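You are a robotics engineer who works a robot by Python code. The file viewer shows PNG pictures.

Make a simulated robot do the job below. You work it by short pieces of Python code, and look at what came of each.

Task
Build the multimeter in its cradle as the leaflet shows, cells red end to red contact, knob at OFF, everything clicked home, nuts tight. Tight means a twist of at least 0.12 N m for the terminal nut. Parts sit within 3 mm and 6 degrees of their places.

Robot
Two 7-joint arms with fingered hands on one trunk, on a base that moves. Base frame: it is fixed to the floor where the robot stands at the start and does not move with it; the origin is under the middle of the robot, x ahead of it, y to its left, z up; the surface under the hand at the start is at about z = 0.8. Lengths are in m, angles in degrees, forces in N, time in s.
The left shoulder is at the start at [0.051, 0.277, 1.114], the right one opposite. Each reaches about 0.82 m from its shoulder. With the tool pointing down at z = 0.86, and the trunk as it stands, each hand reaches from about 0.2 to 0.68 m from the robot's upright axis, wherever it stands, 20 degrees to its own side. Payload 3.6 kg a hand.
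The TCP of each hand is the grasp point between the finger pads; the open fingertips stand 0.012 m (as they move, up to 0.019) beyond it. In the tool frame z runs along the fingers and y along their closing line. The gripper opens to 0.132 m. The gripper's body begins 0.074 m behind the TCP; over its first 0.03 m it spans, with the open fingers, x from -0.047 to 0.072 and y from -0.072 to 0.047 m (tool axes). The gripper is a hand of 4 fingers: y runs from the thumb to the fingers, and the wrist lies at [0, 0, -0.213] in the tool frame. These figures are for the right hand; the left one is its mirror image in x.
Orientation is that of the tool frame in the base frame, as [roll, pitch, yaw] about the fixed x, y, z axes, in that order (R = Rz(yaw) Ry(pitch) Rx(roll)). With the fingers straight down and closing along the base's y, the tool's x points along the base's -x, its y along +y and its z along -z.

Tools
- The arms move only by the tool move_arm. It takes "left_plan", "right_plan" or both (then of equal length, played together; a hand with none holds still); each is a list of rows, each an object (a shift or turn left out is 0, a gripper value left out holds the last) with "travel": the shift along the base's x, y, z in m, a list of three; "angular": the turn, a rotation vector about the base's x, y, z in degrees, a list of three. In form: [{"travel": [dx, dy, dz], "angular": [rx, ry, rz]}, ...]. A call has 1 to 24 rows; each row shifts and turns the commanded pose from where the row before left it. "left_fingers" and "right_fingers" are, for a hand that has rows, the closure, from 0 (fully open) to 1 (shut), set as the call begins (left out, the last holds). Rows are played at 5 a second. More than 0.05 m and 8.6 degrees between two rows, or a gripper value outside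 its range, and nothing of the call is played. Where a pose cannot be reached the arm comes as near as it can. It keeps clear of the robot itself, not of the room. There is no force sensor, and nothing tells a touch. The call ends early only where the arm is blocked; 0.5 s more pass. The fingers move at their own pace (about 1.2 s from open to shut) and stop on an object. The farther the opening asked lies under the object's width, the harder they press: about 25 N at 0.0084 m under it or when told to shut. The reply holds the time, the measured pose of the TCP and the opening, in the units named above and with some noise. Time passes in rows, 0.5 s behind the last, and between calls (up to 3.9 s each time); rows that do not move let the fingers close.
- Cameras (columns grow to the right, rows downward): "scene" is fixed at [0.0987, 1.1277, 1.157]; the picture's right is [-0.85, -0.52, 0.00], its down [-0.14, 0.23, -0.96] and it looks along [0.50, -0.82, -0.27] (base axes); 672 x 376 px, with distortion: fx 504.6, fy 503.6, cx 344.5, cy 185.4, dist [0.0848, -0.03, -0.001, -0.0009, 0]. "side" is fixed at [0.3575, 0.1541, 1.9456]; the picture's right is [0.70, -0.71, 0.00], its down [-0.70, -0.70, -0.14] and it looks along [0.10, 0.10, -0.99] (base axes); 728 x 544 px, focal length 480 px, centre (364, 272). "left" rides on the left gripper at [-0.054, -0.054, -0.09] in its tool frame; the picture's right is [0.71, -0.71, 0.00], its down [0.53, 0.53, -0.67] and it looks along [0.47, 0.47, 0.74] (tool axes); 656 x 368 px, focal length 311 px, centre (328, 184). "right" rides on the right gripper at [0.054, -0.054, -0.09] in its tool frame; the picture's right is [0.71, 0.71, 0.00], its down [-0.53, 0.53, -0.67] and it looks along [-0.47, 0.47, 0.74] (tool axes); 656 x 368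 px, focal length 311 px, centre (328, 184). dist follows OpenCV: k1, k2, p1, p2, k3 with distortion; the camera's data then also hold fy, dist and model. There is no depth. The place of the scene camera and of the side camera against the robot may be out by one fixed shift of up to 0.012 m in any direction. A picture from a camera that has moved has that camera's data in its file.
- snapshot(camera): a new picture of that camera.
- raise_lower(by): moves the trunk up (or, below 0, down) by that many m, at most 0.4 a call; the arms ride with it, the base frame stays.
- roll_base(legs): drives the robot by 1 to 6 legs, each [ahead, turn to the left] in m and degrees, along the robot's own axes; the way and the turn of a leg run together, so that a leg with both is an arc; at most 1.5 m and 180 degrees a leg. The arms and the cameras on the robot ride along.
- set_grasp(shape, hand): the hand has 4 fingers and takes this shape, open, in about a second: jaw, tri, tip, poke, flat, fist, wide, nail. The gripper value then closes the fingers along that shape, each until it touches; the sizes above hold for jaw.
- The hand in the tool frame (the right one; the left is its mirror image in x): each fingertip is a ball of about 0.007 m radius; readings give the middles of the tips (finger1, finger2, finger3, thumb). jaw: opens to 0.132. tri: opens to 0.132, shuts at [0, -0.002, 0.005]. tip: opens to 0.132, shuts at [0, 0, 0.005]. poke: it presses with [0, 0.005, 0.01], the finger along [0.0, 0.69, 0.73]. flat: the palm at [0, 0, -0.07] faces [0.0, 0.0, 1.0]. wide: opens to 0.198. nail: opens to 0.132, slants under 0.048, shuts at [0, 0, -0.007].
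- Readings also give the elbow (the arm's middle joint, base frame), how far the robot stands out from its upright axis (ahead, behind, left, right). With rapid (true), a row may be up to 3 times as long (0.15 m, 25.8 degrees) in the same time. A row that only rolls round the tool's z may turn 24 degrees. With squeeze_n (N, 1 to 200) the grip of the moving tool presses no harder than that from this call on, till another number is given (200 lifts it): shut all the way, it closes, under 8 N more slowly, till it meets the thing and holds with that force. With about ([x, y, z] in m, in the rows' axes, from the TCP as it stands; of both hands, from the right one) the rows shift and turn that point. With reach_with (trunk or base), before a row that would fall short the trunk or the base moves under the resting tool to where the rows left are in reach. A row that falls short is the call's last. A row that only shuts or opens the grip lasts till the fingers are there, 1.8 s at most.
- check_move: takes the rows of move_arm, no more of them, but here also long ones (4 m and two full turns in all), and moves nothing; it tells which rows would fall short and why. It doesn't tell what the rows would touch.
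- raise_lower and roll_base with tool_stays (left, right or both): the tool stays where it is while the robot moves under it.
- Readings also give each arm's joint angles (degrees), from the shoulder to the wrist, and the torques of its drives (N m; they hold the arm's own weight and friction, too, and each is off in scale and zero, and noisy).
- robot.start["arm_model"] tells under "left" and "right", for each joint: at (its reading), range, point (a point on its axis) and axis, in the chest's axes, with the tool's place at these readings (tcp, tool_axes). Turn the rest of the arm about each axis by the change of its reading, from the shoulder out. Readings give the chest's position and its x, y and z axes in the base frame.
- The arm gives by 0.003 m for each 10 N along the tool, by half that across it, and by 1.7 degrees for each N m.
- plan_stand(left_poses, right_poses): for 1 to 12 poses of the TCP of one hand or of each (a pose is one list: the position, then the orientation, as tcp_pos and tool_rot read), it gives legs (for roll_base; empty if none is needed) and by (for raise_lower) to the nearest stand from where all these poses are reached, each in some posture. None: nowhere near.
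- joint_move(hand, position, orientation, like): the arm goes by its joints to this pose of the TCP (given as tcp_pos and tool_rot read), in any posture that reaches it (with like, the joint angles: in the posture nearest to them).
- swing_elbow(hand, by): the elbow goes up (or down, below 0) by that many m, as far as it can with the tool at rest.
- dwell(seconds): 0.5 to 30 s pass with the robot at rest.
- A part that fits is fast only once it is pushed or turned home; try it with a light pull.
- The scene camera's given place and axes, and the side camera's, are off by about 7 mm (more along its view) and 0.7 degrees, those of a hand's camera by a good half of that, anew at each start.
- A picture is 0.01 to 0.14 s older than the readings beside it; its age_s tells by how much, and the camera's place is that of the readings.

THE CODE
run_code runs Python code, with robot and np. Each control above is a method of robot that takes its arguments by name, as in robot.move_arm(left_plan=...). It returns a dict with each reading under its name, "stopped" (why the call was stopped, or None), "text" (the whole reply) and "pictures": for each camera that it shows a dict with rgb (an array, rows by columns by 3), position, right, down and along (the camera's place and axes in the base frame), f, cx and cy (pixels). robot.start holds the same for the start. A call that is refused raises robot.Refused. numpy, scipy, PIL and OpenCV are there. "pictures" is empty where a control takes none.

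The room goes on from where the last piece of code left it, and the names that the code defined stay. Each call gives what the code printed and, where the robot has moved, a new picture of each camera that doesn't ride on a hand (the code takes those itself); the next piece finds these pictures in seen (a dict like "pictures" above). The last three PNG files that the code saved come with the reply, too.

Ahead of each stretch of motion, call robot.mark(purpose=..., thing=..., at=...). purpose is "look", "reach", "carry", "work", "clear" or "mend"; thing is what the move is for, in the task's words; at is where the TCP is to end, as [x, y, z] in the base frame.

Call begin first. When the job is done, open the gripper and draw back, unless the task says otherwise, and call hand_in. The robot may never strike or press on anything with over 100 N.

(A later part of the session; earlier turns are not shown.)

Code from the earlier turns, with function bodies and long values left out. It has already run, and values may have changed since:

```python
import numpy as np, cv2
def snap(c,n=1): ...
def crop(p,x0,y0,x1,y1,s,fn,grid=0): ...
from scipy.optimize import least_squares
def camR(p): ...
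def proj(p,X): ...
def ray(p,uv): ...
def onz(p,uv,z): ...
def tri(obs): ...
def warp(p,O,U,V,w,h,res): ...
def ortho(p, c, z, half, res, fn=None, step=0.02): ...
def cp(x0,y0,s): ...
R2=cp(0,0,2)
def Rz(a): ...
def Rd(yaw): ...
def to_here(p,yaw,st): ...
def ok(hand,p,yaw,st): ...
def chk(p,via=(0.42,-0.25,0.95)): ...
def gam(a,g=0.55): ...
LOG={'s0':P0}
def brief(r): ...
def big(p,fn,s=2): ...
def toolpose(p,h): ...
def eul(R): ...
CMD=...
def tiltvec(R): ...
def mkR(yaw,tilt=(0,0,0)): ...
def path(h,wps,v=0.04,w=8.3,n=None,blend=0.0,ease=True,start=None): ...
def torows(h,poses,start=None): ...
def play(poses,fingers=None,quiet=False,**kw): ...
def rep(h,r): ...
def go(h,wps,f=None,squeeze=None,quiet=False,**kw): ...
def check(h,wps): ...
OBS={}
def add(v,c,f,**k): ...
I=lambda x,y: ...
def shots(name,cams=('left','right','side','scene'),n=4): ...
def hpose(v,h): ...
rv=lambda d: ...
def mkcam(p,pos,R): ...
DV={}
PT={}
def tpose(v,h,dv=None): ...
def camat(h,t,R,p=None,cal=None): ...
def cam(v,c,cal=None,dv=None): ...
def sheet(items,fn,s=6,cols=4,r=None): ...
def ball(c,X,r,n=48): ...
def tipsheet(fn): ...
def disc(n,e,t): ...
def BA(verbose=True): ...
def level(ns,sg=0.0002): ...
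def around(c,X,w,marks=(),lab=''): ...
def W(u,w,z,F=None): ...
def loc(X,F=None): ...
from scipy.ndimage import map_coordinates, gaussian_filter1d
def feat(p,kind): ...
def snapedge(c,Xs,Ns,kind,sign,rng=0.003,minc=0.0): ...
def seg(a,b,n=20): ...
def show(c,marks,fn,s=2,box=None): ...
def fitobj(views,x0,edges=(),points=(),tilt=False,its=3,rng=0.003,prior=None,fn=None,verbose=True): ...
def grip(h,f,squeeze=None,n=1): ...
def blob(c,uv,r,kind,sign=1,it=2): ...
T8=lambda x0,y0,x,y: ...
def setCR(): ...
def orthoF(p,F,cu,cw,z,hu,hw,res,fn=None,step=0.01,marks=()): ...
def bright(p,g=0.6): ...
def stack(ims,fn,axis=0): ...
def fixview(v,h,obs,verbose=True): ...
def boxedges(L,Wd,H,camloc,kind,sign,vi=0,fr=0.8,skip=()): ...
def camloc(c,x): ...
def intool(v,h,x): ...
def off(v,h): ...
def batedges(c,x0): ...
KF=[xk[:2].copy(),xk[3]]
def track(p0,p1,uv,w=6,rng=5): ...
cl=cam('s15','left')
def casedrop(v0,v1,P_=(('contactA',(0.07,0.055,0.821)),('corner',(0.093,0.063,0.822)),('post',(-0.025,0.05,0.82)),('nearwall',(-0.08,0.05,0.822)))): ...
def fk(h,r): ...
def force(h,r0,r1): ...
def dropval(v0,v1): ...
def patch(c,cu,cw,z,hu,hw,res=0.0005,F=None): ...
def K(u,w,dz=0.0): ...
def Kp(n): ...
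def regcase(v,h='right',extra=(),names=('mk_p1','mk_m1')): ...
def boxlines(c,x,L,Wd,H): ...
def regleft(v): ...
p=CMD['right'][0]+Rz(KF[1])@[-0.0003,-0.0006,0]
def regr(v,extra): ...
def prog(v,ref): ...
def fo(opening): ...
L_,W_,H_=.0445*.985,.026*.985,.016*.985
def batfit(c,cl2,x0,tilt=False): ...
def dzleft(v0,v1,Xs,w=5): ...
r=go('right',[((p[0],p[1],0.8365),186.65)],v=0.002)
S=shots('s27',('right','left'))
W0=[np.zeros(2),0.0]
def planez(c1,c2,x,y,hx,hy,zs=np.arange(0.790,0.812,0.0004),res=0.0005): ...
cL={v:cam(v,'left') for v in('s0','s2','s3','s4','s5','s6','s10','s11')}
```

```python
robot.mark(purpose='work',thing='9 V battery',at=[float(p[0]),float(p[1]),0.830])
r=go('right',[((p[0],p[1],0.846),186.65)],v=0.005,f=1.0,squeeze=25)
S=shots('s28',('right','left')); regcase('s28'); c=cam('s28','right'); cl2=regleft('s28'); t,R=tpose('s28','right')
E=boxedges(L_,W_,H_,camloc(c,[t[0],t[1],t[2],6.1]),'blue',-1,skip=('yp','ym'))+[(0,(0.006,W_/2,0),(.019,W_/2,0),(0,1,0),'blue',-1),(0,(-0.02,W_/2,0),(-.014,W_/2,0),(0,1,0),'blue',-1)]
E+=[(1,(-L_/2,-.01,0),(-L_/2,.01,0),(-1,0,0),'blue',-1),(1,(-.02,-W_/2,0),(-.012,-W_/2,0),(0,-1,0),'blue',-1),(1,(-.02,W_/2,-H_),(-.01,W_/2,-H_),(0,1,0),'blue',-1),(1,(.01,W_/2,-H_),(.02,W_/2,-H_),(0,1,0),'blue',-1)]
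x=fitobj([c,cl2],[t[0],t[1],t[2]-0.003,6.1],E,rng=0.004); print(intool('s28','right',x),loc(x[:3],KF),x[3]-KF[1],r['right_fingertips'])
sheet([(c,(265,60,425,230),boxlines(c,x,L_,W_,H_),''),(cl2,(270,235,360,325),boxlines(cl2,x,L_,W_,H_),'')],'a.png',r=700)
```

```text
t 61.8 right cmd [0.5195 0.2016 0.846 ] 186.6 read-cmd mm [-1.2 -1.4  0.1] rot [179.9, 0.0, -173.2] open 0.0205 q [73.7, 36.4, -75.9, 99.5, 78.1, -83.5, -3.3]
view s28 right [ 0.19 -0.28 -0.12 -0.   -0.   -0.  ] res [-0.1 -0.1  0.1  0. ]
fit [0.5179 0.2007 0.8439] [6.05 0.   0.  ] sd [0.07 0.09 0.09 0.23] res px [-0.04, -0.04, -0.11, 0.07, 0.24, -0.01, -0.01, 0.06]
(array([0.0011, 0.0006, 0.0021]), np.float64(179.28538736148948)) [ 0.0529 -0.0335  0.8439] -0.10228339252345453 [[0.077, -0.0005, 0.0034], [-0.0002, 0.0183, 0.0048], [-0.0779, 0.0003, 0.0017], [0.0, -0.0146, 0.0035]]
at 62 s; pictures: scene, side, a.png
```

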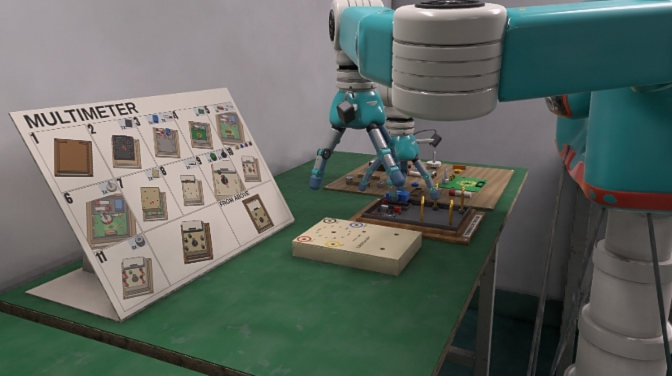

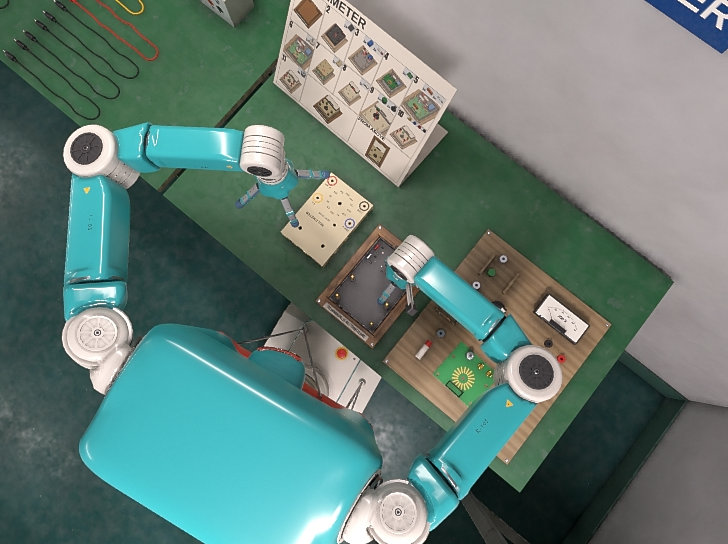

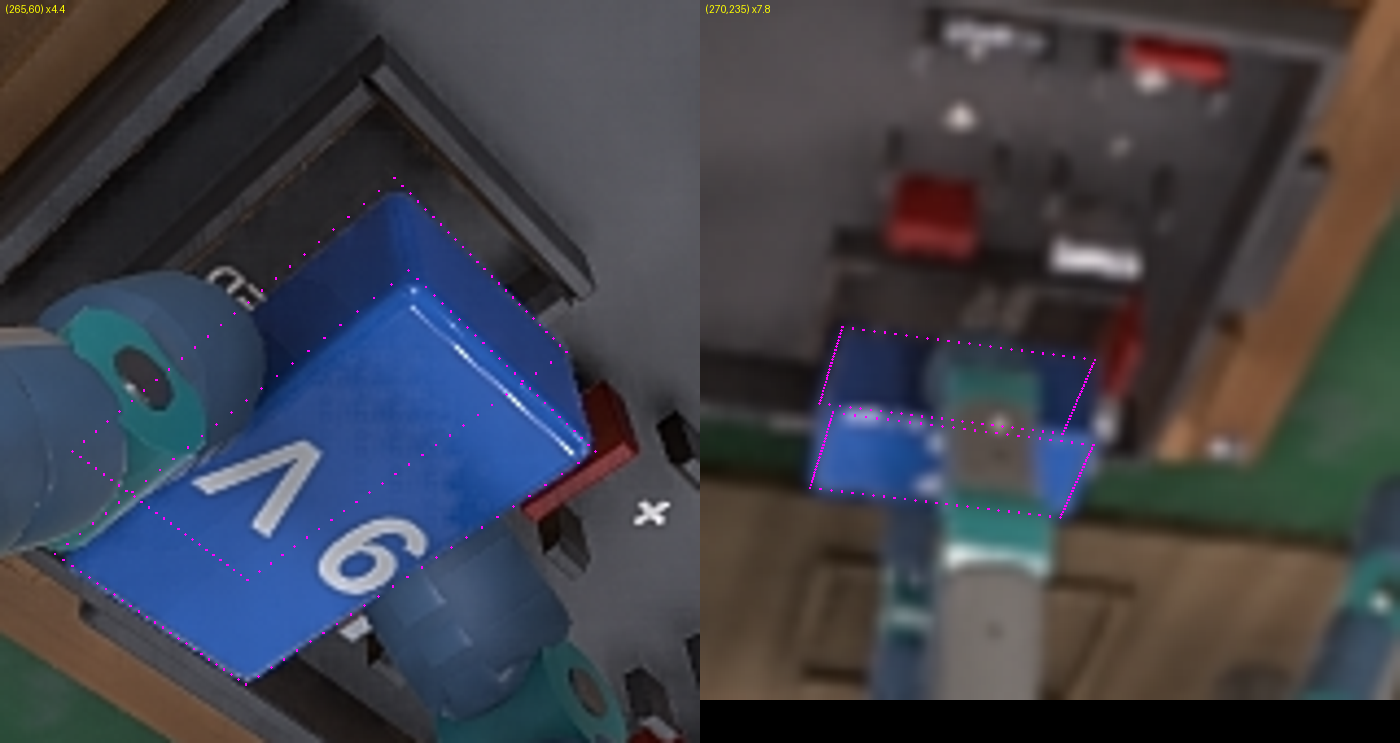

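```python
p=CMD['right'][0]+Rz(KF[1])@[0.0006,-0.0007,0]
r=go('right',[((p[0],p[1],0.832),186.7),((p[0],p[1],0.820),186.7)],v=0.004)
S=shots('s29',('right','left')); prog('s29','s28')
print([track(LOG['s28']['right'],S['right'],uv) for uv in [(359.5,126),(321,215),(398,163)]])
r=go('right',[((p[0],p[1],0.829),186.7)],v=0.005,quiet=True)
r=play({'right':[tuple(CMD['right'])]*2+path('right',[((p[0],p[1],0.833),186.7)],v=0.002)},{'right':1.0},squeeze_n=2)
S=shots('s30',('right','left')); prog('s30','s28')
print([track(LOG['s28']['right'],S['right'],uv,rng=8) for uv in [(359.5,126),(321,215),(398,163)]])
print(dzleft('s26','s29',[K(.034,-.024,.004),K(.072,-.022,.004)]),dzleft('s26','s30',[K(.034,-.024,.004),K(.072,-.022,.004)]))
```

```text
t 63.8 right cmd [0.5202 0.201  0.82  ] 186.7 read-cmd mm [-0.9  1.1 10.2] rot [179.7, 0.3, -173.3] open 0.0221 q [72.2, 35.6, -76.8, 98.1, 76.1, -82.0, -3.9]
view s29 right [ 0.74 -0.85 -0.38 -0.01 -0.   -0.  ] res [-0.3 -0.1  0.1  0.1]
tcp [ 0.0547 -0.0334  0.8294] force (np.float64(21.9), array([ 1.5, -0.5, 21.5])) [[0.0751, 0.0001, 0.004], [0.0, 0.0161, 0.0036], [-0.0767, 0.0004, 0.0026], [0.0, -0.016, 0.0042]]
[(array([-2.625, -2.75 ]), 0.97), (array([-2.   ,  0.375]), 0.78), (array([-1.625,  0.25 ]), 0.79)]
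t 65.9 right cmd [0.5202 0.201  0.833 ] 186.7 read-cmd mm [-0.6 -1.  -0.2] rot [179.8, 0.0, -173.4] open 0.02 q [72.4, 35.8, -76.5, 98.4, 76.7, -82.5, -3.9]
view s30 right [ 0.48 -0.84 -0.51 -0.01 -0.   -0.  ] res [-0.1 -0.1  0.  -0.1]
tcp [ 0.0548 -0.0352  0.8324] force (np.float64(-0.8), array([ 0.6, -0.6, -0.8])) [[0.0818, -0.0004, 0.0011], [0.0, 0.0182, 0.0056], [-0.0828, -0.0003, 0.0009], [0.0002, -0.0166, 0.006]]
[(array([-2.125, -4.   ]), 0.98), (array([-1.125, -2.625]), 0.78), (array([-1.75 , -2.625]), 0.79)]
[(1.16, 0.98), (1.04, 0.96)] [(2.44, 0.98), (2.34, 0.97)]
at 66 s; pictures: scene, side
```

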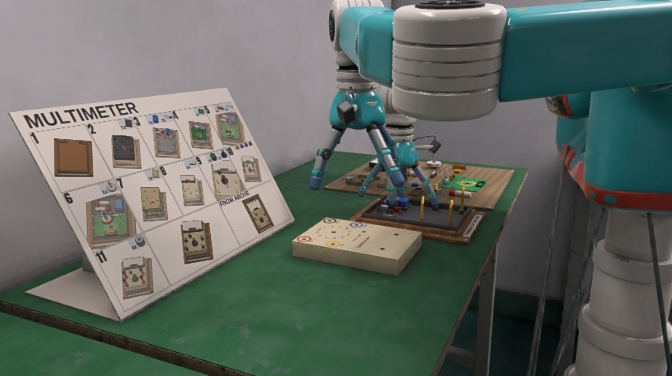

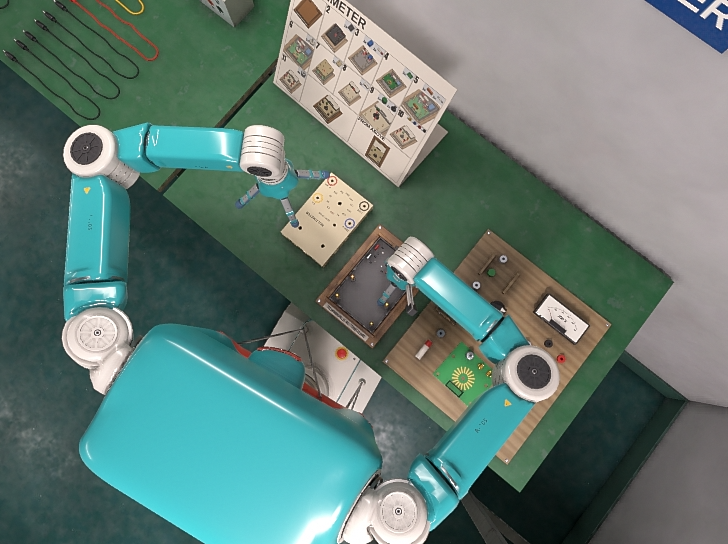

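```python
r=go('right',[((p[0],p[1],0.8300),186.7)],v=0.01,quiet=True)
r=play({'right':[tuple(CMD['right'])]+path('right',[((p[0],p[1],0.846),186.7)],v=0.012)},{'right':fo(0.033)},squeeze_n=25)
S=shots('s31',('right','left'))
r=play({'right':[tuple(CMD['right'])]*3+path('right',[((p[0],p[1],0.826),186.7)],v=0.004)},{'right':0.99})
S=shots('s32',('right','left')); prog('s32','s31')
r=go('right',[((p[0],p[1],0.845),186.7)],v=0.012,quiet=True)
r=play({'right':[tuple(CMD['right'])]*2+path('right',[((p[0],p[1],0.8305),186.7)],v=0.006)},{'right':fo(0.032)})
r=grip('right',1.0,1.5)
S=shots('s33',('right','left'))
r=go('right',[((p[0],p[1],0.8335),186.7)],v=0.002)
S=shots('s34',('right','left')); prog('s33','s33'); prog('s34','s33')
for v in('s31','s32','s33','s34'): print(v,dzleft('s26',v,[K(.034,-.024,.004),K(.072,-.022,.004)]))
sheet([(LOG[v]['right'],(255,60,435,240),[],v) for v in('s31','s33','s34')],'a.png',r=540)
```

```text
t 68.2 right cmd [0.5202 0.201  0.846 ] 186.7 read-cmd mm [-1.4 -0.2 -1.5] rot [179.8, 0.0, -173.4] open 0.0332 q [74.2, 36.6, -76.6, 99.6, 78.5, -82.9, -3.2]
t 71.3 right cmd [0.5202 0.201  0.826 ] 186.7 read-cmd mm [-1.3  0.6 14. ] rot [179.6, 0.5, -173.1] open 0.0001 q [73.5, 36.3, -76.8, 98.9, 77.5, -82.2, -3.6]
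view s32 right [ 0.12 -0.71 -0.42 -0.01 -0.    0.  ] res [-0.2 -0.1  0.1 -0.1]
tcp [ 0.0539 -0.0332  0.8405] force (np.float64(33.5), array([-2.1, -5.6, 37.5])) [[0.0761, -0.0002, 0.0025], [-0.0009, 0.0035, 0.0036], [-0.075, 0.0001, 0.0041], [-0.0003, -0.0023, 0.0041]]
t 74.4 right cmd [0.5202 0.201  0.8305] 186.7 read-cmd mm [-1.4 -0.5 -0.7] rot [179.9, 0.1, -173.3] open 0.0311 q [72.7, 35.8, -77.3, 98.3, 76.8, -81.8, -3.7]
t 75.3 right cmd [0.5202 0.201  0.8305] 186.7 read-cmd mm [-1.3 -0.7 -0.5] rot [179.9, 0.1, -173.3] open 0.0245 q [72.7, 35.8, -77.3, 98.4, 76.8, -81.8, -3.7]
tips [[0.0908, 0.0001, -0.005], [0.0003, 0.02, 0.0055], [-0.0938, 0.0005, -0.0083], [0.0002, -0.0181, 0.0042]]
t 76.1 right cmd [0.5202 0.201  0.8335] 186.7 read-cmd mm [-1.1 -2.  -0.1] rot [179.9, 0.1, -173.3] open 0.0245 q [72.8, 36.1, -77.1, 98.8, 77.1, -82.1, -3.6]
view s33 right [ 0.27 -0.83 -0.5  -0.01 -0.    0.  ] res [-0.2 -0.1  0.1 -0. ]
tcp [ 0.054  -0.0343  0.8299] force (np.float64(-0.0), array([0., 0., 0.])) [[0.0908, 0.0001, -0.005], [0.0003, 0.02, 0.0055], [-0.0938, 0.0005, -0.0083], [0.0002, -0.0181, 0.0042]]
view s34 right [ 0.37 -0.63 -0.41 -0.01 -0.   -0.  ] res [-0.1 -0.  -0.  -0.1]
tcp [ 0.0538 -0.0354  0.8328] force (np.float64(-3.5), array([-0.2, -0.8, -3. ])) [[0.0901, -0.0007, -0.0049], [0.0, 0.0184, 0.0049], [-0.0933, 0.0001, -0.0063], [0.0002, -0.0181, 0.0042]]
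s31 [(0.3, 0.98), (0.59, 0.96)]
s32 [(-0.35, 0.96), (-0.15, 0.94)]
s33 [(0.27, 0.98), (0.35, 0.98)]
s34 [(3.97, 0.97), (3.33, 0.96)]
at 76 s; pictures: scene, side, a.png
```

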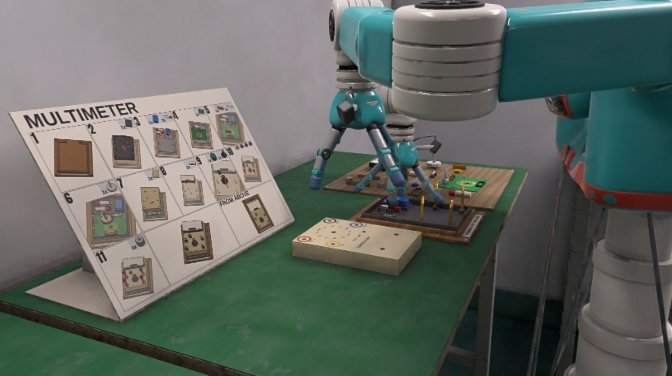

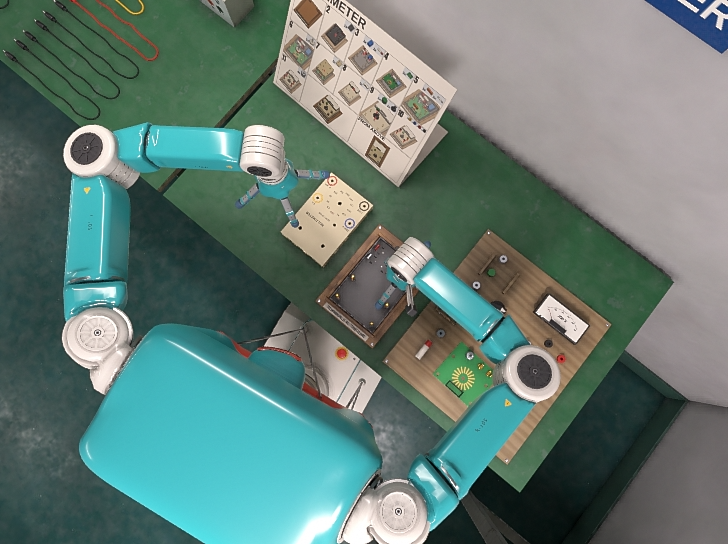

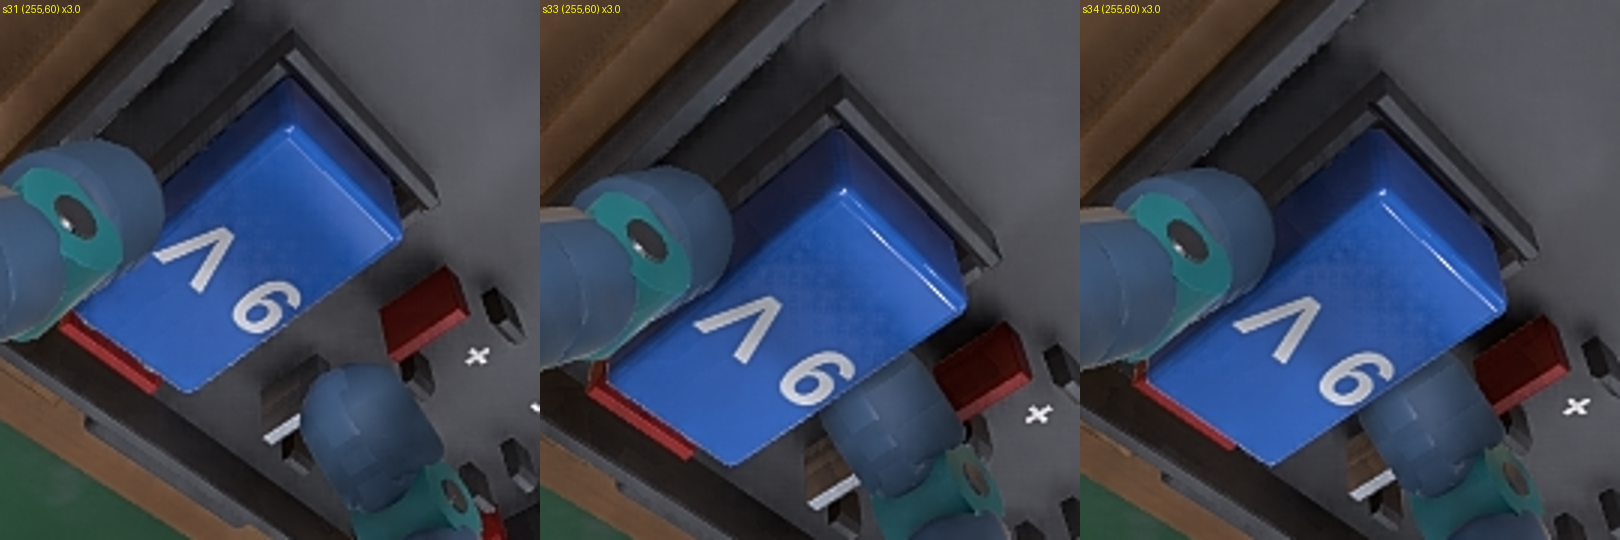

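```python
r=go('right',[((p[0],p[1],0.8302),186.7)],v=0.01,quiet=True)
robot.mark(purpose='reach',thing='cell',at=[0.432,0.043,0.818])
r=play({'right':[tuple(CMD['right'])]+path('right',[((p[0],p[1],0.90),186.7),((0.432,0.043,0.90),187),((0.432,0.043,0.85),187)],v=0.035,blend=0.03)},{'right':fo(0.032)},squeeze_n=25)
S=shots('s35'); big(S['right'],'r.png'); crop(S['left'],230,190,430,330,5,'l.png')
print(dzleft('s26','s35',[K(.034,-.024,.004),K(.072,-.022,.004)]))
```

```text
t 79.7 right cmd [0.432 0.043 0.85 ] 187.0 read-cmd mm [ 0.7 -1.4 -0.9] rot [179.9, 0.1, -173.3] open 0.0328 q [62.3, 64.6, -76.0, 136.5, 71.9, -81.1, 4.9]
[(0.45, 0.95), (0.82, 0.96)]
at 80 s; pictures: scene, side, r.png, l.png
```

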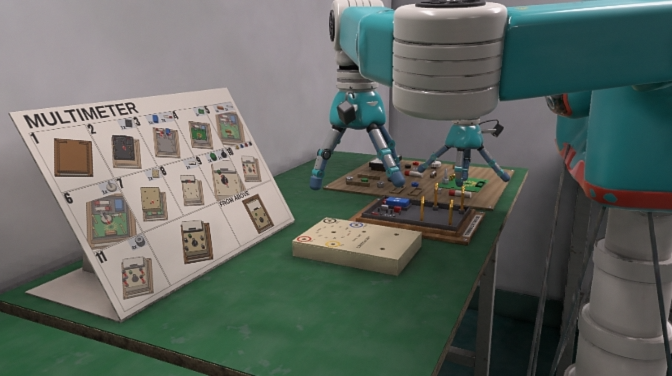

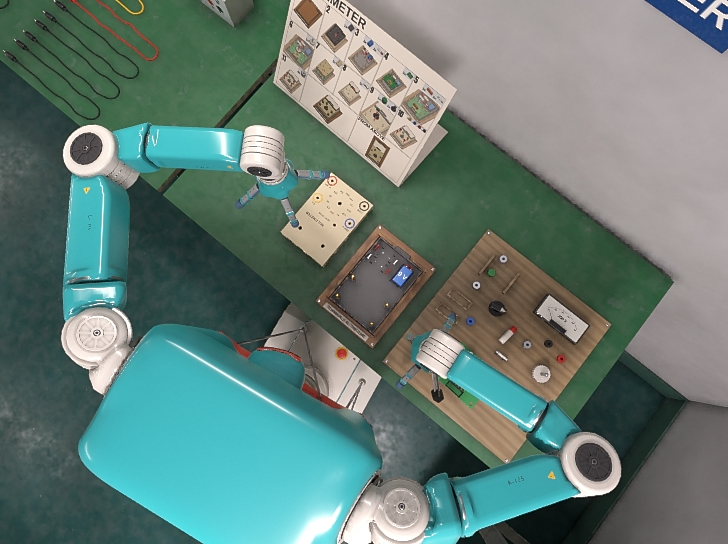

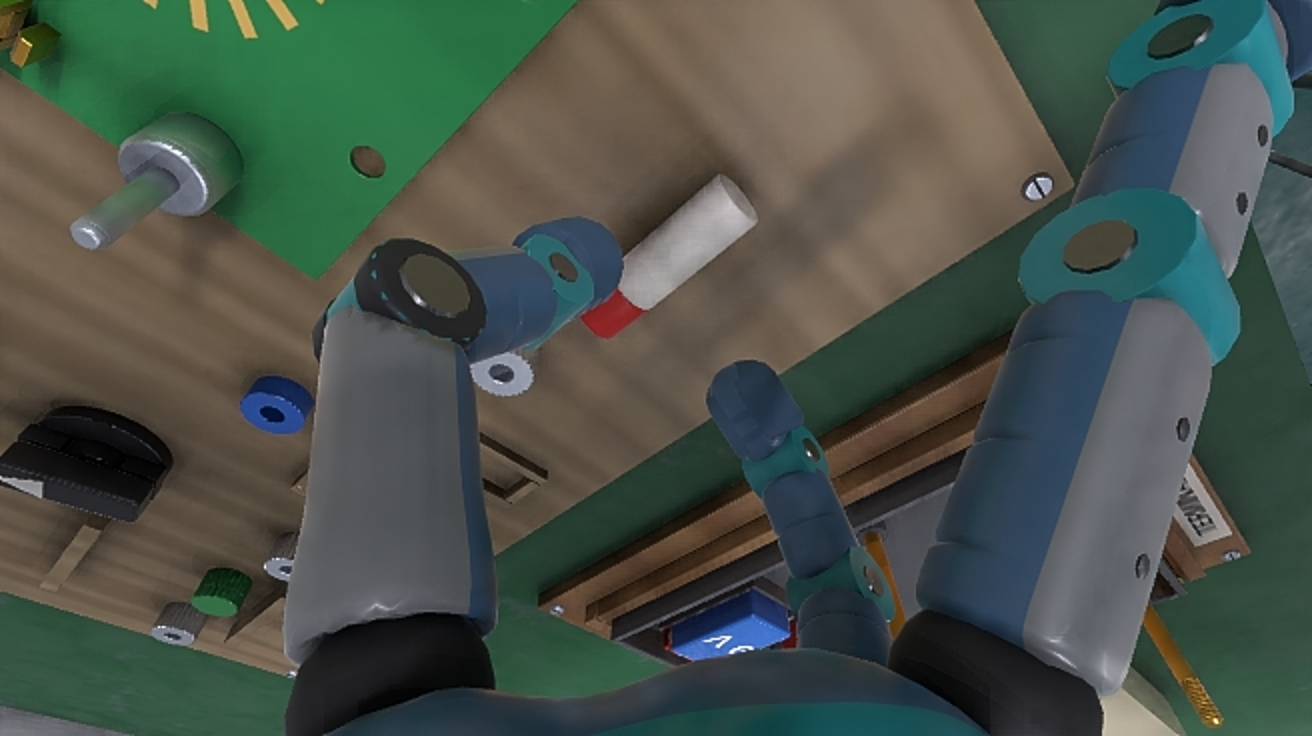

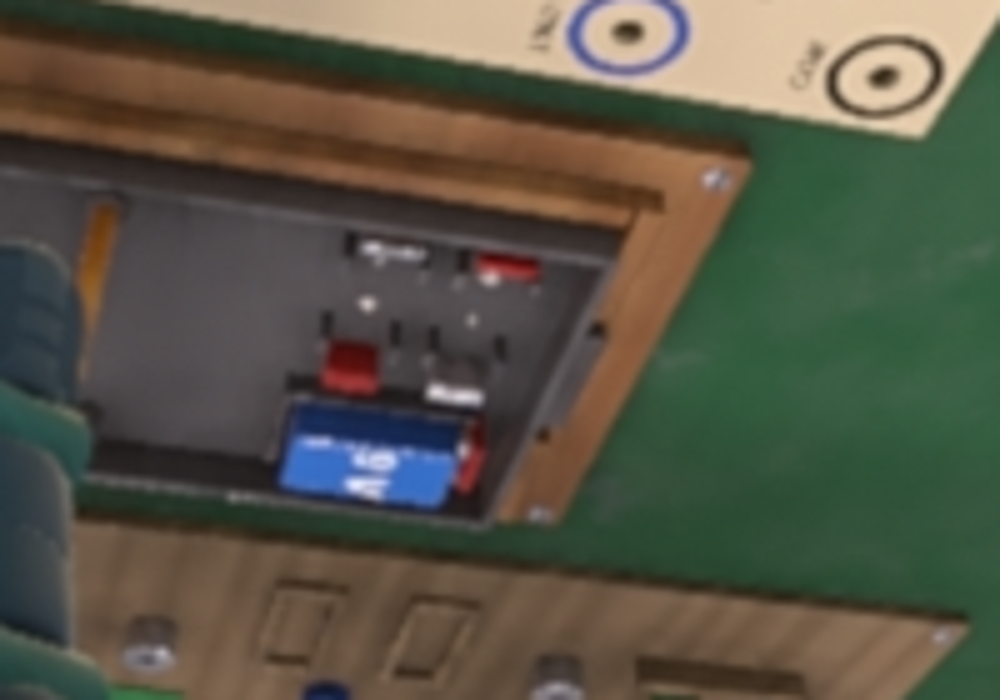

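```python
add('s35','right',R2,tray_nl=(1038,186),pcb_fl=(367,161),pot_tip=(86,234),colB=(271,414),nutA=(502,373),nutB=(284,568),nutC=(173,634),cr_fr=(556,609),cr_nr=(1232,555))
BA(False); setCR()
from scipy.spatial import ConvexHull
def cylx(L,r,n=48): t=np.linspace(0,2*np.pi,n,endpoint=False); return np.vstack([np.c_[np.full(n,s*L/2),r*np.cos(t),r*np.sin(t)] for s in(-1,1)])
def cylz(z0,z1,r,n=48,r1=None): t=np.linspace(0,2*np.pi,n,endpoint=False); return np.vstack([np.c_[rr*np.cos(t),rr*np.sin(t),np.full(n,z)] for z,rr in((z0,r),(z1,r1 or r))])
def boxv(L,Wd,z0,z1): return np.array([[a*L/2,b*Wd/2,z] for a in(-1,1) for b in(-1,1) for z in(z0,z1)])
def isfinger(col):
    r_,g_,b_=col[...,0],col[...,1],col[...,2]
    return ((b_>r_*1.25+4)&(b_<r_*2.3+12)&(g_>r_*1.08))|((g_>r_*1.5+5)&(b_>r_*1.4+5)&(np.abs(g_-b_)<0.2*g_+4))
def silpts(c,V,inside,rng,step=2.0,nofinger=True):
    U=proj(c,V); h=ConvexHull(U); Pn=U[h.vertices]; Pn=np.vstack([Pn,Pn[:1]]); d=np.diff(Pn,axis=0); l=np.linalg.norm(d,axis=1); s=np.r_[0,np.cumsum(l)]
    ss=np.arange(0,s[-1],min(step,s[-1]/40)); k=np.searchsorted(s,ss,side='right')-1; X=Pn[k]+d[k]*((ss-s[k])/l[k])[:,None]; N=np.c_[d[k,1],-d[k,0]]/l[k][:,None]
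    a=c['rgb'].astype(float); o=np.arange(-rng-2,rng+2.01,0.25); G=X[:,None]+o[None,:,None]*N[:,None]
    col=np.stack([map_coordinates(a[...,i],[G[...,1],G[...,0]],order=1,mode='nearest') for i in range(3)],-1)
    g=np.linalg.norm(gaussian_filter1d(col,2.8,axis=1,order=1,mode='nearest'),axis=-1)*4
    ins=inside(col); n=len(o); ok=np.zeros_like(g,bool); ok[:,8:-8]=ins[:,0:n-16]&~ins[:,16:]
    if nofinger: ok[:,8:-8]&=~isfinger(col[:,16:])
    g2=np.where(ok,g,0); j=np.argmax(g2,1); i=np.arange(len(j)); j=np.clip(j,1,n-2)
    good=(g2[i,j]>2)&(g[i,j]>=g[i,j-1])&(g[i,j]>=g[i,j+1])&(X[:,0]>2)&(X[:,1]>2)&(X[:,0]<a.shape[1]-3)&(X[:,1]<a.shape[0]-3)
    den=g[i,j-1]-2*g[i,j]+g[i,j+1]; dl=np.where(den<-1e-9,(g[i,j-1]-g[i,j+1])/(2*np.minimum(den,-1e-9)),0)
    return (X+(o[j]+dl*.25)[:,None]*N)[good],N[good]
def fitsil(views,x0,Vf,inside,prior,rng=6,fn=None,its=4,verbose=True,pad=14,nofinger=True,r=600):
    """x=(x,y,z,yaw,rx,ry,*shape mm); prior sd per parameter (mm/deg), 0 = fixed; Vf(shape)-> list of convex vertex sets"""
    x0=np.array(x0,float); sc=np.r_[[1e-3]*3,np.ones(len(x0)-3)]; pr=np.array(prior,float); fr=pr>0; x=x0.copy()
    def world(x): R=rv([x[4],x[5],0])@Rz(x[3]); return [V@R.T+x[:3] for V in Vf(x[6:])]
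    ins=inside if isinstance(inside,list) else [inside]*len(views)
    for it in range(its):
        D=[(c,k)+silpts(c,V,ins[i],rng if it<2 else 2.0,nofinger=nofinger) for i,c in enumerate(views) for k,V in enumerate(world(x))]
        def f(y):
            xx=x0.copy(); xx[fr]+=y*sc[fr]; Vs=world(xx); res=[y/pr[fr]]
            for c,k,U,N in D:
                if len(U): res.append(((U*N).sum(1)-(proj(c,Vs[k])@N.T).max(0))/0.4*min(1,np.sqrt(20/len(U))))
            return np.concatenate(res)
        s=least_squares(f,((x-x0)/sc)[fr],loss='cauchy' if it else 'soft_l1',f_scale=0.7); x=x0.copy(); x[fr]+=s.x*sc[fr]
    if verbose: print('sil',x[:3],np.round(x[3:],2),'sd',np.round(np.sqrt(np.diag(np.linalg.pinv(s.jac.T@s.jac))),2),'n',[len(d[2]) for d in D],'rms',round(float(np.sqrt(np.mean(s.fun**2))),2))
    if fn:
        it=[]
        for c in views:
            M=[];allU=[]
            for V in world(x):
                U=proj(c,V); Pn=U[ConvexHull(U).vertices]; Pn=np.vstack([Pn,Pn[:1]]); sl=np.r_[0,np.cumsum(np.linalg.norm(np.diff(Pn,axis=0),axis=1))]; ss=np.linspace(0,sl[-1],90)
                M.append(np.c_[np.interp(ss,sl,Pn[:,0]),np.interp(ss,sl,Pn[:,1])]); allU.append(U)
            U=np.vstack(allU); m=(U.min(0)+U.max(0))/2; w=int((U.max(0)-U.min(0)).max()/2+pad)
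            it.append((c,(int(m[0])-w,int(m[1])-w,int(m[0])+w,int(m[1])+w),M,''))
        sheet(it,fn,r=r)
    return x
def sat(col): return (col.max(-1)-col.min(-1))/(col.max(-1)+1)
isred=lambda col:(col[...,0]>1.9*col[...,1])&(col[...,0]>1.9*col[...,2])&(col[...,0]>40)
iscell=lambda col:isred(col)|((sat(col)<0.17)&(col.mean(-1)>105))
cellV=lambda s:[cylx(s[0]*1e-3,s[1]*.5e-3)]
x=fitsil([cam('s35','right'),cam('s8','right'),cam('s4','right'),cam('s8','left'),cam('s9','left')][:3],[0.432,0.043,0.811,7,0,0,50,14],cellV,iscell,[5,5,3,5,0,0,3,1],fn='a.png',r=500)
t,R=tpose('s35','right'); print(off('s35','right'),PT['tray_nl'],PT['pcb_fl'],PT['pot_tip'])
```

```text
cost 1037.4 dof 434
left [-3.61 -0.02  3.09  0.09  0.23  0.12] +- [0.2  0.21 0.36 0.06 0.06 0.05]
right [ 1.09 -5.51 -3.06 -0.11  0.17 -0.26] +- [0.24 0.22 0.4  0.05 0.05 0.05]
side [-5.47  4.22  0.67 -0.28  0.22  0.64] +- [5.39 4.07 1.49 0.19 0.27 0.06]
scene [-13.43  12.01  -2.73   0.36  -0.17  -0.69] +- [1.17 0.97 1.04 0.06 0.07 0.06]
cradle [array([0.4618, 0.2289]), np.float64(5.9811198572801905)]
sil [0.4339 0.0423 0.8115] [ 4.96  0.    0.   48.38 13.45] sd [0.19 0.34 0.58 0.61 0.34 0.47] n [87, 67, 66] rms 0.71
[ 0.0003 -0.0011 -0.0011] [0.3538 0.0843 0.8046] [ 0.4725 -0.017   0.8053] [ 0.5    -0.0416  0.8427]
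at 80 s; pictures: a.png
```

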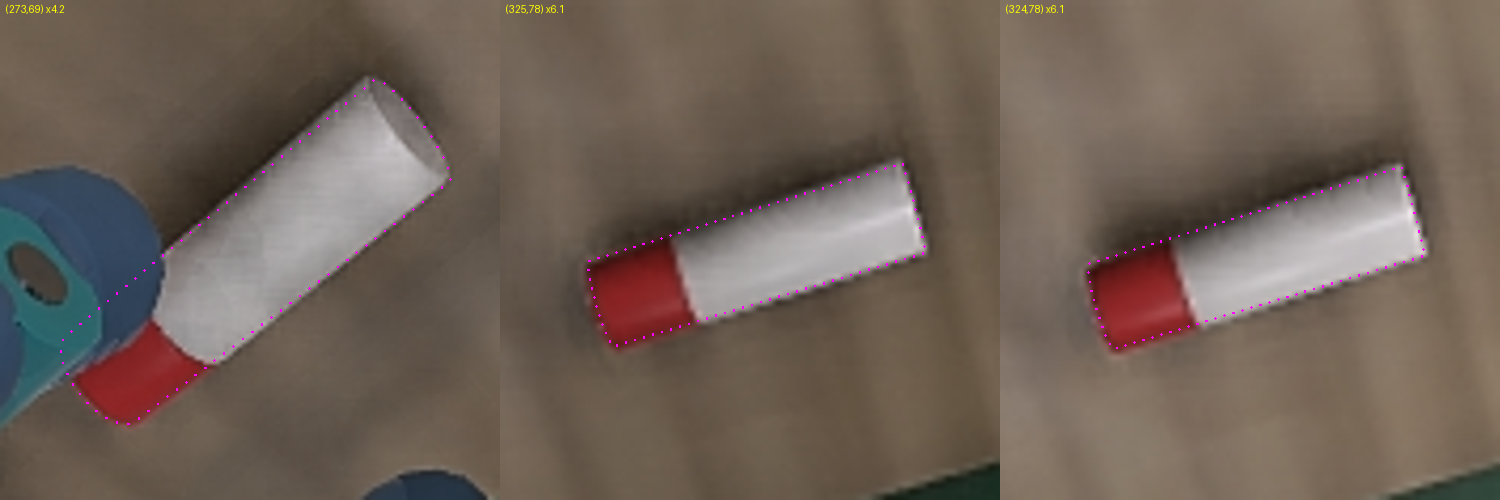

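```python
OBS[('s35','right')]['cr_nl']=OBS[('s35','right')].pop('cr_nr')
BA(False); setCR()
x=fitsil([cam('s35','right'),cam('s8','right'),cam('s4','right')],[0.4335,0.0423,0.811,5.5,0,0,49,14],cellV,iscell,[5,5,0.5,5,0,0,2,.3])
o=off('s35','right'); print(o,DV[('s35','right')])
tg=np.array([x[0],x[1],0.8178])-o
r=go('right',[((tg[0],tg[1],0.835),180+x[3]),(tg,180+x[3])],v=0.012,blend=0.008,f=fo(0.026)); print(force('right',LOG['s35']['r'],r))
S=shots('s36',('right',)); c=cam('s36','right')
x2=fitsil([c],x,cellV,iscell,[5,5,0.5,5,0,0,0,0],fn='a.png'); print(intool('s36','right',x2))
```

```text
cost 134.6 dof 434
left [-3.63 -0.05  3.06  0.09  0.24  0.13] +- [0.2  0.21 0.36 0.06 0.06 0.05]
right [ 1.08 -5.56 -3.17 -0.12  0.21 -0.24] +- [0.24 0.21 0.4  0.05 0.05 0.05]
side [-5.67  3.73  0.61 -0.26  0.21  0.63] +- [5.38 4.04 1.49 0.19 0.27 0.06]
scene [-13.52  12.26  -2.71   0.36  -0.17  -0.69] +- [1.16 0.96 1.03 0.06 0.07 0.06]
cradle [array([0.4618, 0.2287]), np.float64(6.031167482253403)]
sil [0.434  0.043  0.8108] [ 4.99  0.    0.   48.65 13.94] sd [0.13 0.23 0.39 0.38 0.22 0.27] n [84, 68, 65] rms 0.64
[ 0.     -0.0009 -0.0004] [-0.0538  0.057   0.1324  0.0127  0.0029 -0.0066]
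t 81.0 right cmd [0.434  0.0439 0.8182] 185.0 read-cmd mm [-0.2 -0.7  0.3] rot [179.9, -0.2, -175.0] open 0.0274 q [58.9, 62.4, -78.2, 133.4, 67.0, -79.4, 5.8]
(np.float64(-2.1), array([ 0.5,  2. , -3.9]), array([ 0.56,  0.88,  0.22,  0.56,  0.04, -0.11,  0.05]), array([0.26, 0.04, 0.23, 0.11, 0.  , 0.  , 0.  ]))
sil [0.4343 0.0436 0.8108] [ 5.12  0.    0.   48.65 13.94] sd [0.16 0.23 0.29 0.38] n [108] rms 0.73
(array([-0.0013,  0.0004,  0.0078]), np.float64(-179.8493084734647))
at 81 s; pictures: scene, side, a.png
```

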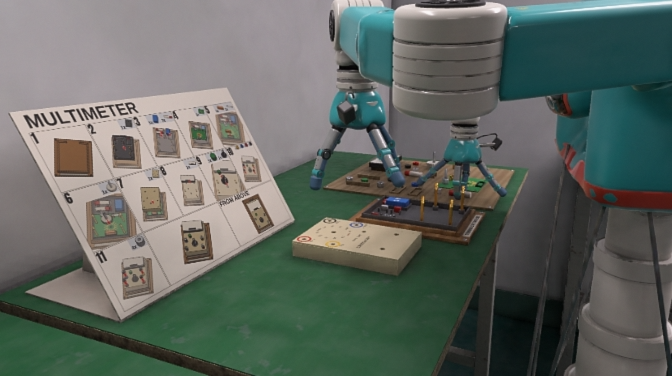

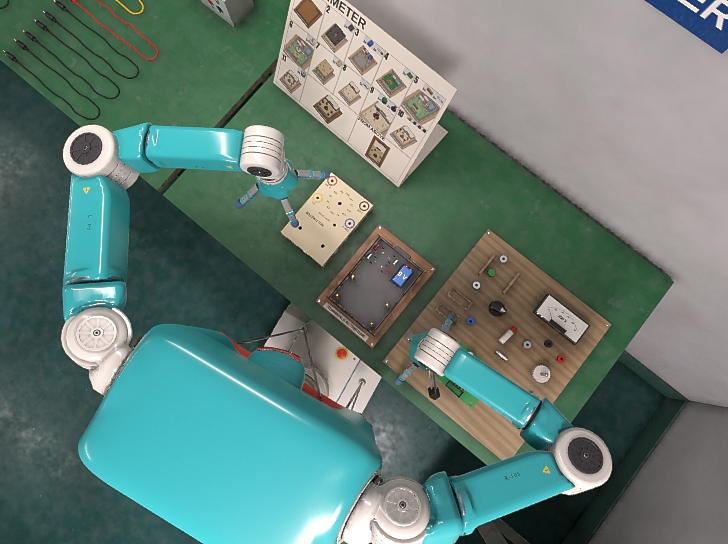

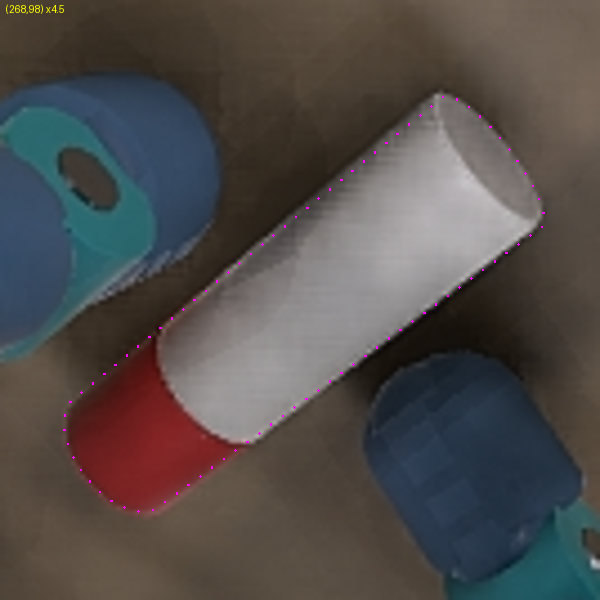

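```python
r=grip('right',1.0,2.5)
p=CMD['right'][0]
tg=K(0.070,0.027-0.001); tg[2]=0.846; tg[:2]-=[-0.0008,-0.001]
robot.mark(purpose='carry',thing='cell',at=[float(tg[0]),float(tg[1]),0.828])
r=go('right',[((p[0],p[1],0.895),187),((tg[0],tg[1],0.895),276),(tg,276.1)],v=0.035,blend=0.03); print(r['right_fingertips'])
S=shots('s37'); big(S['right'],'r.png'); crop(S['left'],230,190,430,330,5,'l.png')
```

```text
t 81.7 right cmd [0.434  0.0439 0.8182] 185.0 read-cmd mm [ 0.2 -0.6  0.6] rot [179.8, -0.2, -175.0] open 0.0128 q [59.0, 62.4, -78.2, 133.4, 67.0, -79.3, 5.8]
tips [[0.092, -0.0005, -0.0062], [0.0001, 0.0133, 0.0055], [-0.0958, 0.0002, -0.0101], [-0.0003, -0.0133, 0.005]]
t 85.1 right cmd [0.5293 0.2627 0.846 ] 276.1 read-cmd mm [ 0.9  0.1 -1.8] rot [-179.9, 0.0, -84.0] open 0.0101 q [79.5, 25.8, -79.4, 84.9, 81.5, -80.8, -95.3]
[[0.0891, 0.0004, -0.0024], [0.0008, 0.0124, 0.0051], [-0.0882, 0.0001, -0.0031], [-0.0002, -0.0125, 0.0049]]
at 85 s; pictures: scene, side, r.png, l.png
```

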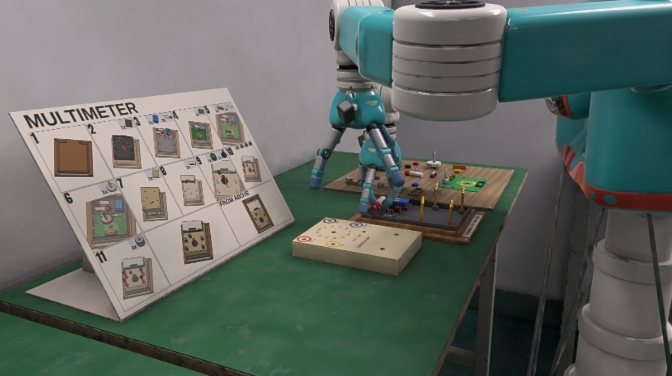

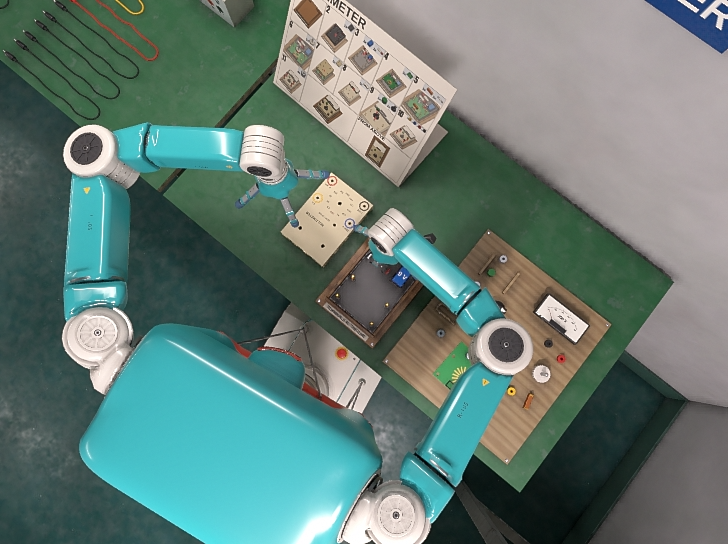

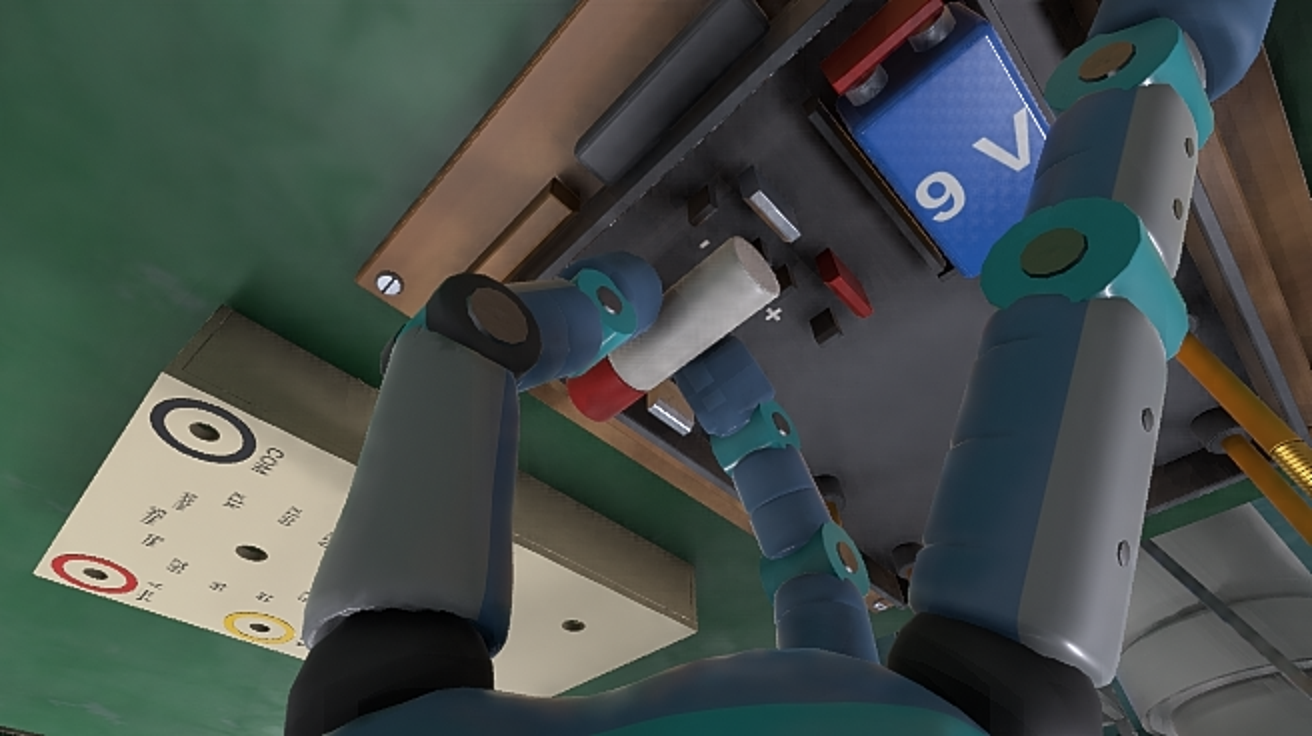

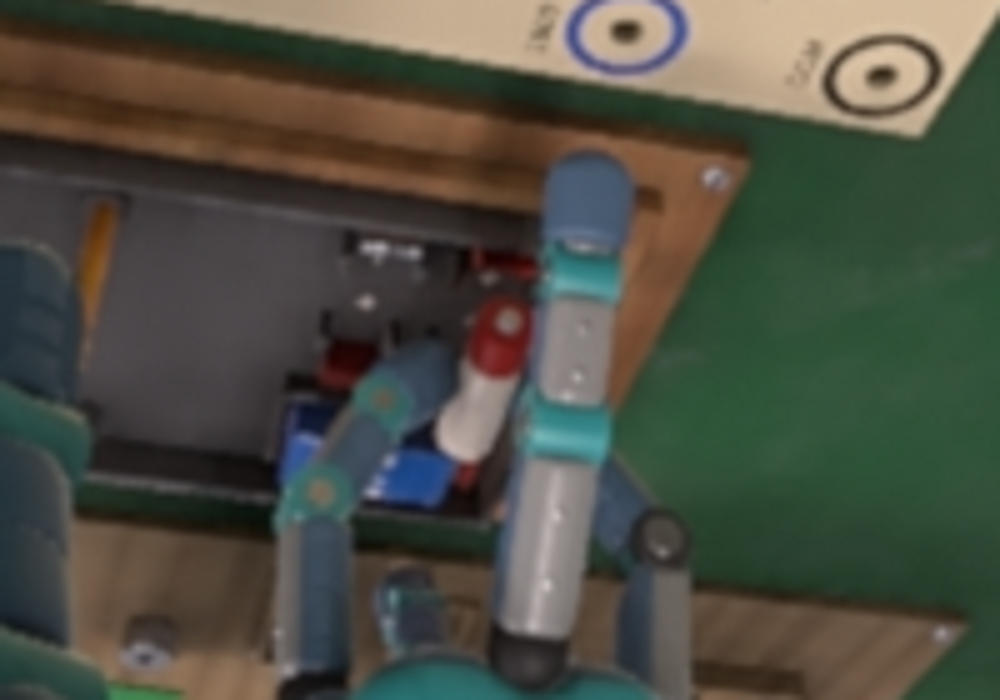

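```python
regcase('s37',extra=[('cr_fl',(389,283)),('blk',(205,431)),('rot',(251,552)),('red',(95,573)),('yel',(260,627)),('mh_r',(573,625))],names=('mk_p1','mk_m2'))
c=cam('s37','right'); cl2=regleft('s37'); t,R=tpose('s37','right')
X0=t+R@[-0.0013,0,0.0085]
x=fitsil([c,cl2],[*X0,96.1,0,0,48.6,14],cellV,iscell,[3,3,3,3,3,0,0,0],fn='a.png',rng=5)
print(intool('s37','right',x),'in case',loc(x[:3],KF),x[3]-KF[1],'off',off('s37','right'))
```

```text
view s37 right [ 0.02 -0.02  0.35 -0.05 -0.01 -0.02] res [ 2.6  3.7 -0.7 -0.3  0.1 -0.1 -0.5 -0.2  0.1  0.1  0.2  0.1  0.  -0.1 -0.2 -0.6]
sil [0.5296 0.2641 0.8365] [97.1 -1.4  0.  48.6 14. ] sd [0.14 0.09 0.2  0.33 0.46] n [77, 27] rms 0.77
(array([-0.0006, -0.0001,  0.0076]), np.float64(-178.970282151981)) in case [0.0713 0.0283 0.8365] 90.95006041259343 off [ 0.0003  0.0008 -0.0018]
at 85 s; pictures: a.png
```

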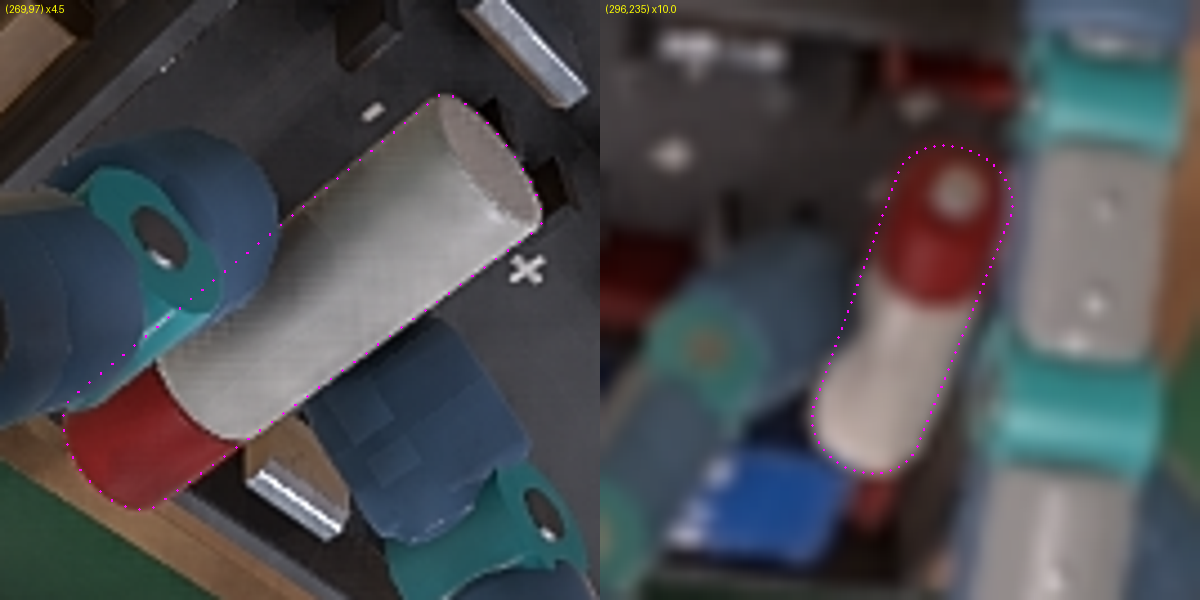

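```python
p=CMD['right'][0]+Rz(KF[1])@[-0.0013,-0.0019,0]
r=go('right',[((p[0],p[1],0.841),275.2),((p[0],p[1],0.8295),275.2)],v=0.004); print(r['right_fingertips'],force('right',LOG['s37']['r'],r)[:2])
S=shots('s38',('right','left'))
def regauto(v,names,h='right',ref=None,verbose=True):
    """register a view on fixed dark holes / bright screws found near their predicted places"""
    for it in range(2):
        c=cam(v,h); obs=[]
        for n in names:
            X=Kp(n) if n.startswith('mk_') else PT[n]; u=proj(c,X); dist=np.linalg.norm(X-c['position'])
            if not(8<u[0]<647 and 8<u[1]<359): continue
            rr={'mk':0.0042,'cr':0.0052,'tr':0.0052}.get(n[:2],0.0065); rr=int(np.ceil(rr*311/dist))
            obs.append((X,blob(c,u,max(rr,4),'gray',1 if n[:2] in('mk','cr','tr') else -1,it=3)))
        fixview(v,h,obs,verbose and it==1)
regauto('s38',['cr_fl','blk','rot','mh_r','mk_m2'])
c=cam('s38','right'); cl2=regleft('s38'); t,R=tpose('s38','right')
x=fitsil([c,cl2],[*(t+R@[-0.0006,0,0.0076]),96.1,0,0,48.6,14],cellV,iscell,[3,3,3,3,3,0,0,0],fn='a.png',rng=5)
print(intool('s38','right',x),'in case',loc(x[:3],KF),x[3]-KF[1],'off',off('s38','right')); big(S['right'],'r.png')
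```

```text
t 86.6 right cmd [0.5282 0.2606 0.8295] 275.2 read-cmd mm [-0.   0.1 -1.5] rot [-180.0, 0.1, -84.7] open 0.01 q [78.1, 25.7, -80.1, 85.1, 80.1, -79.8, -94.2]
[[0.0891, 0.0004, -0.0024], [0.0008, 0.0124, 0.0051], [-0.0882, 0.0001, -0.0031], [-0.0002, -0.0125, 0.0049]] (np.float64(3.9), array([1.1, 2. , 2.4]))
view s38 right [-0.13  0.53 -0.49  0.12  0.07  0.08] res [  1.2   1.4   0.4  -2.2  -0.6   1.2   0.3   0.8 -12.8 -14. ]
sil [0.5282 0.2621 0.8212] [95.79  0.29  0.   48.6  14.  ] sd [0.23 0.2  0.96 0.41 2.66] n [27, 25] rms 1.9
(array([-0.0016, -0.0008,  0.0073]), np.float64(-179.5424613699924)) in case [0.0698 0.0265 0.8212] 89.63604409976787 off [-0.0006 -0.0002 -0.001 ]
at 87 s; pictures: scene, side, a.png, r.png
```

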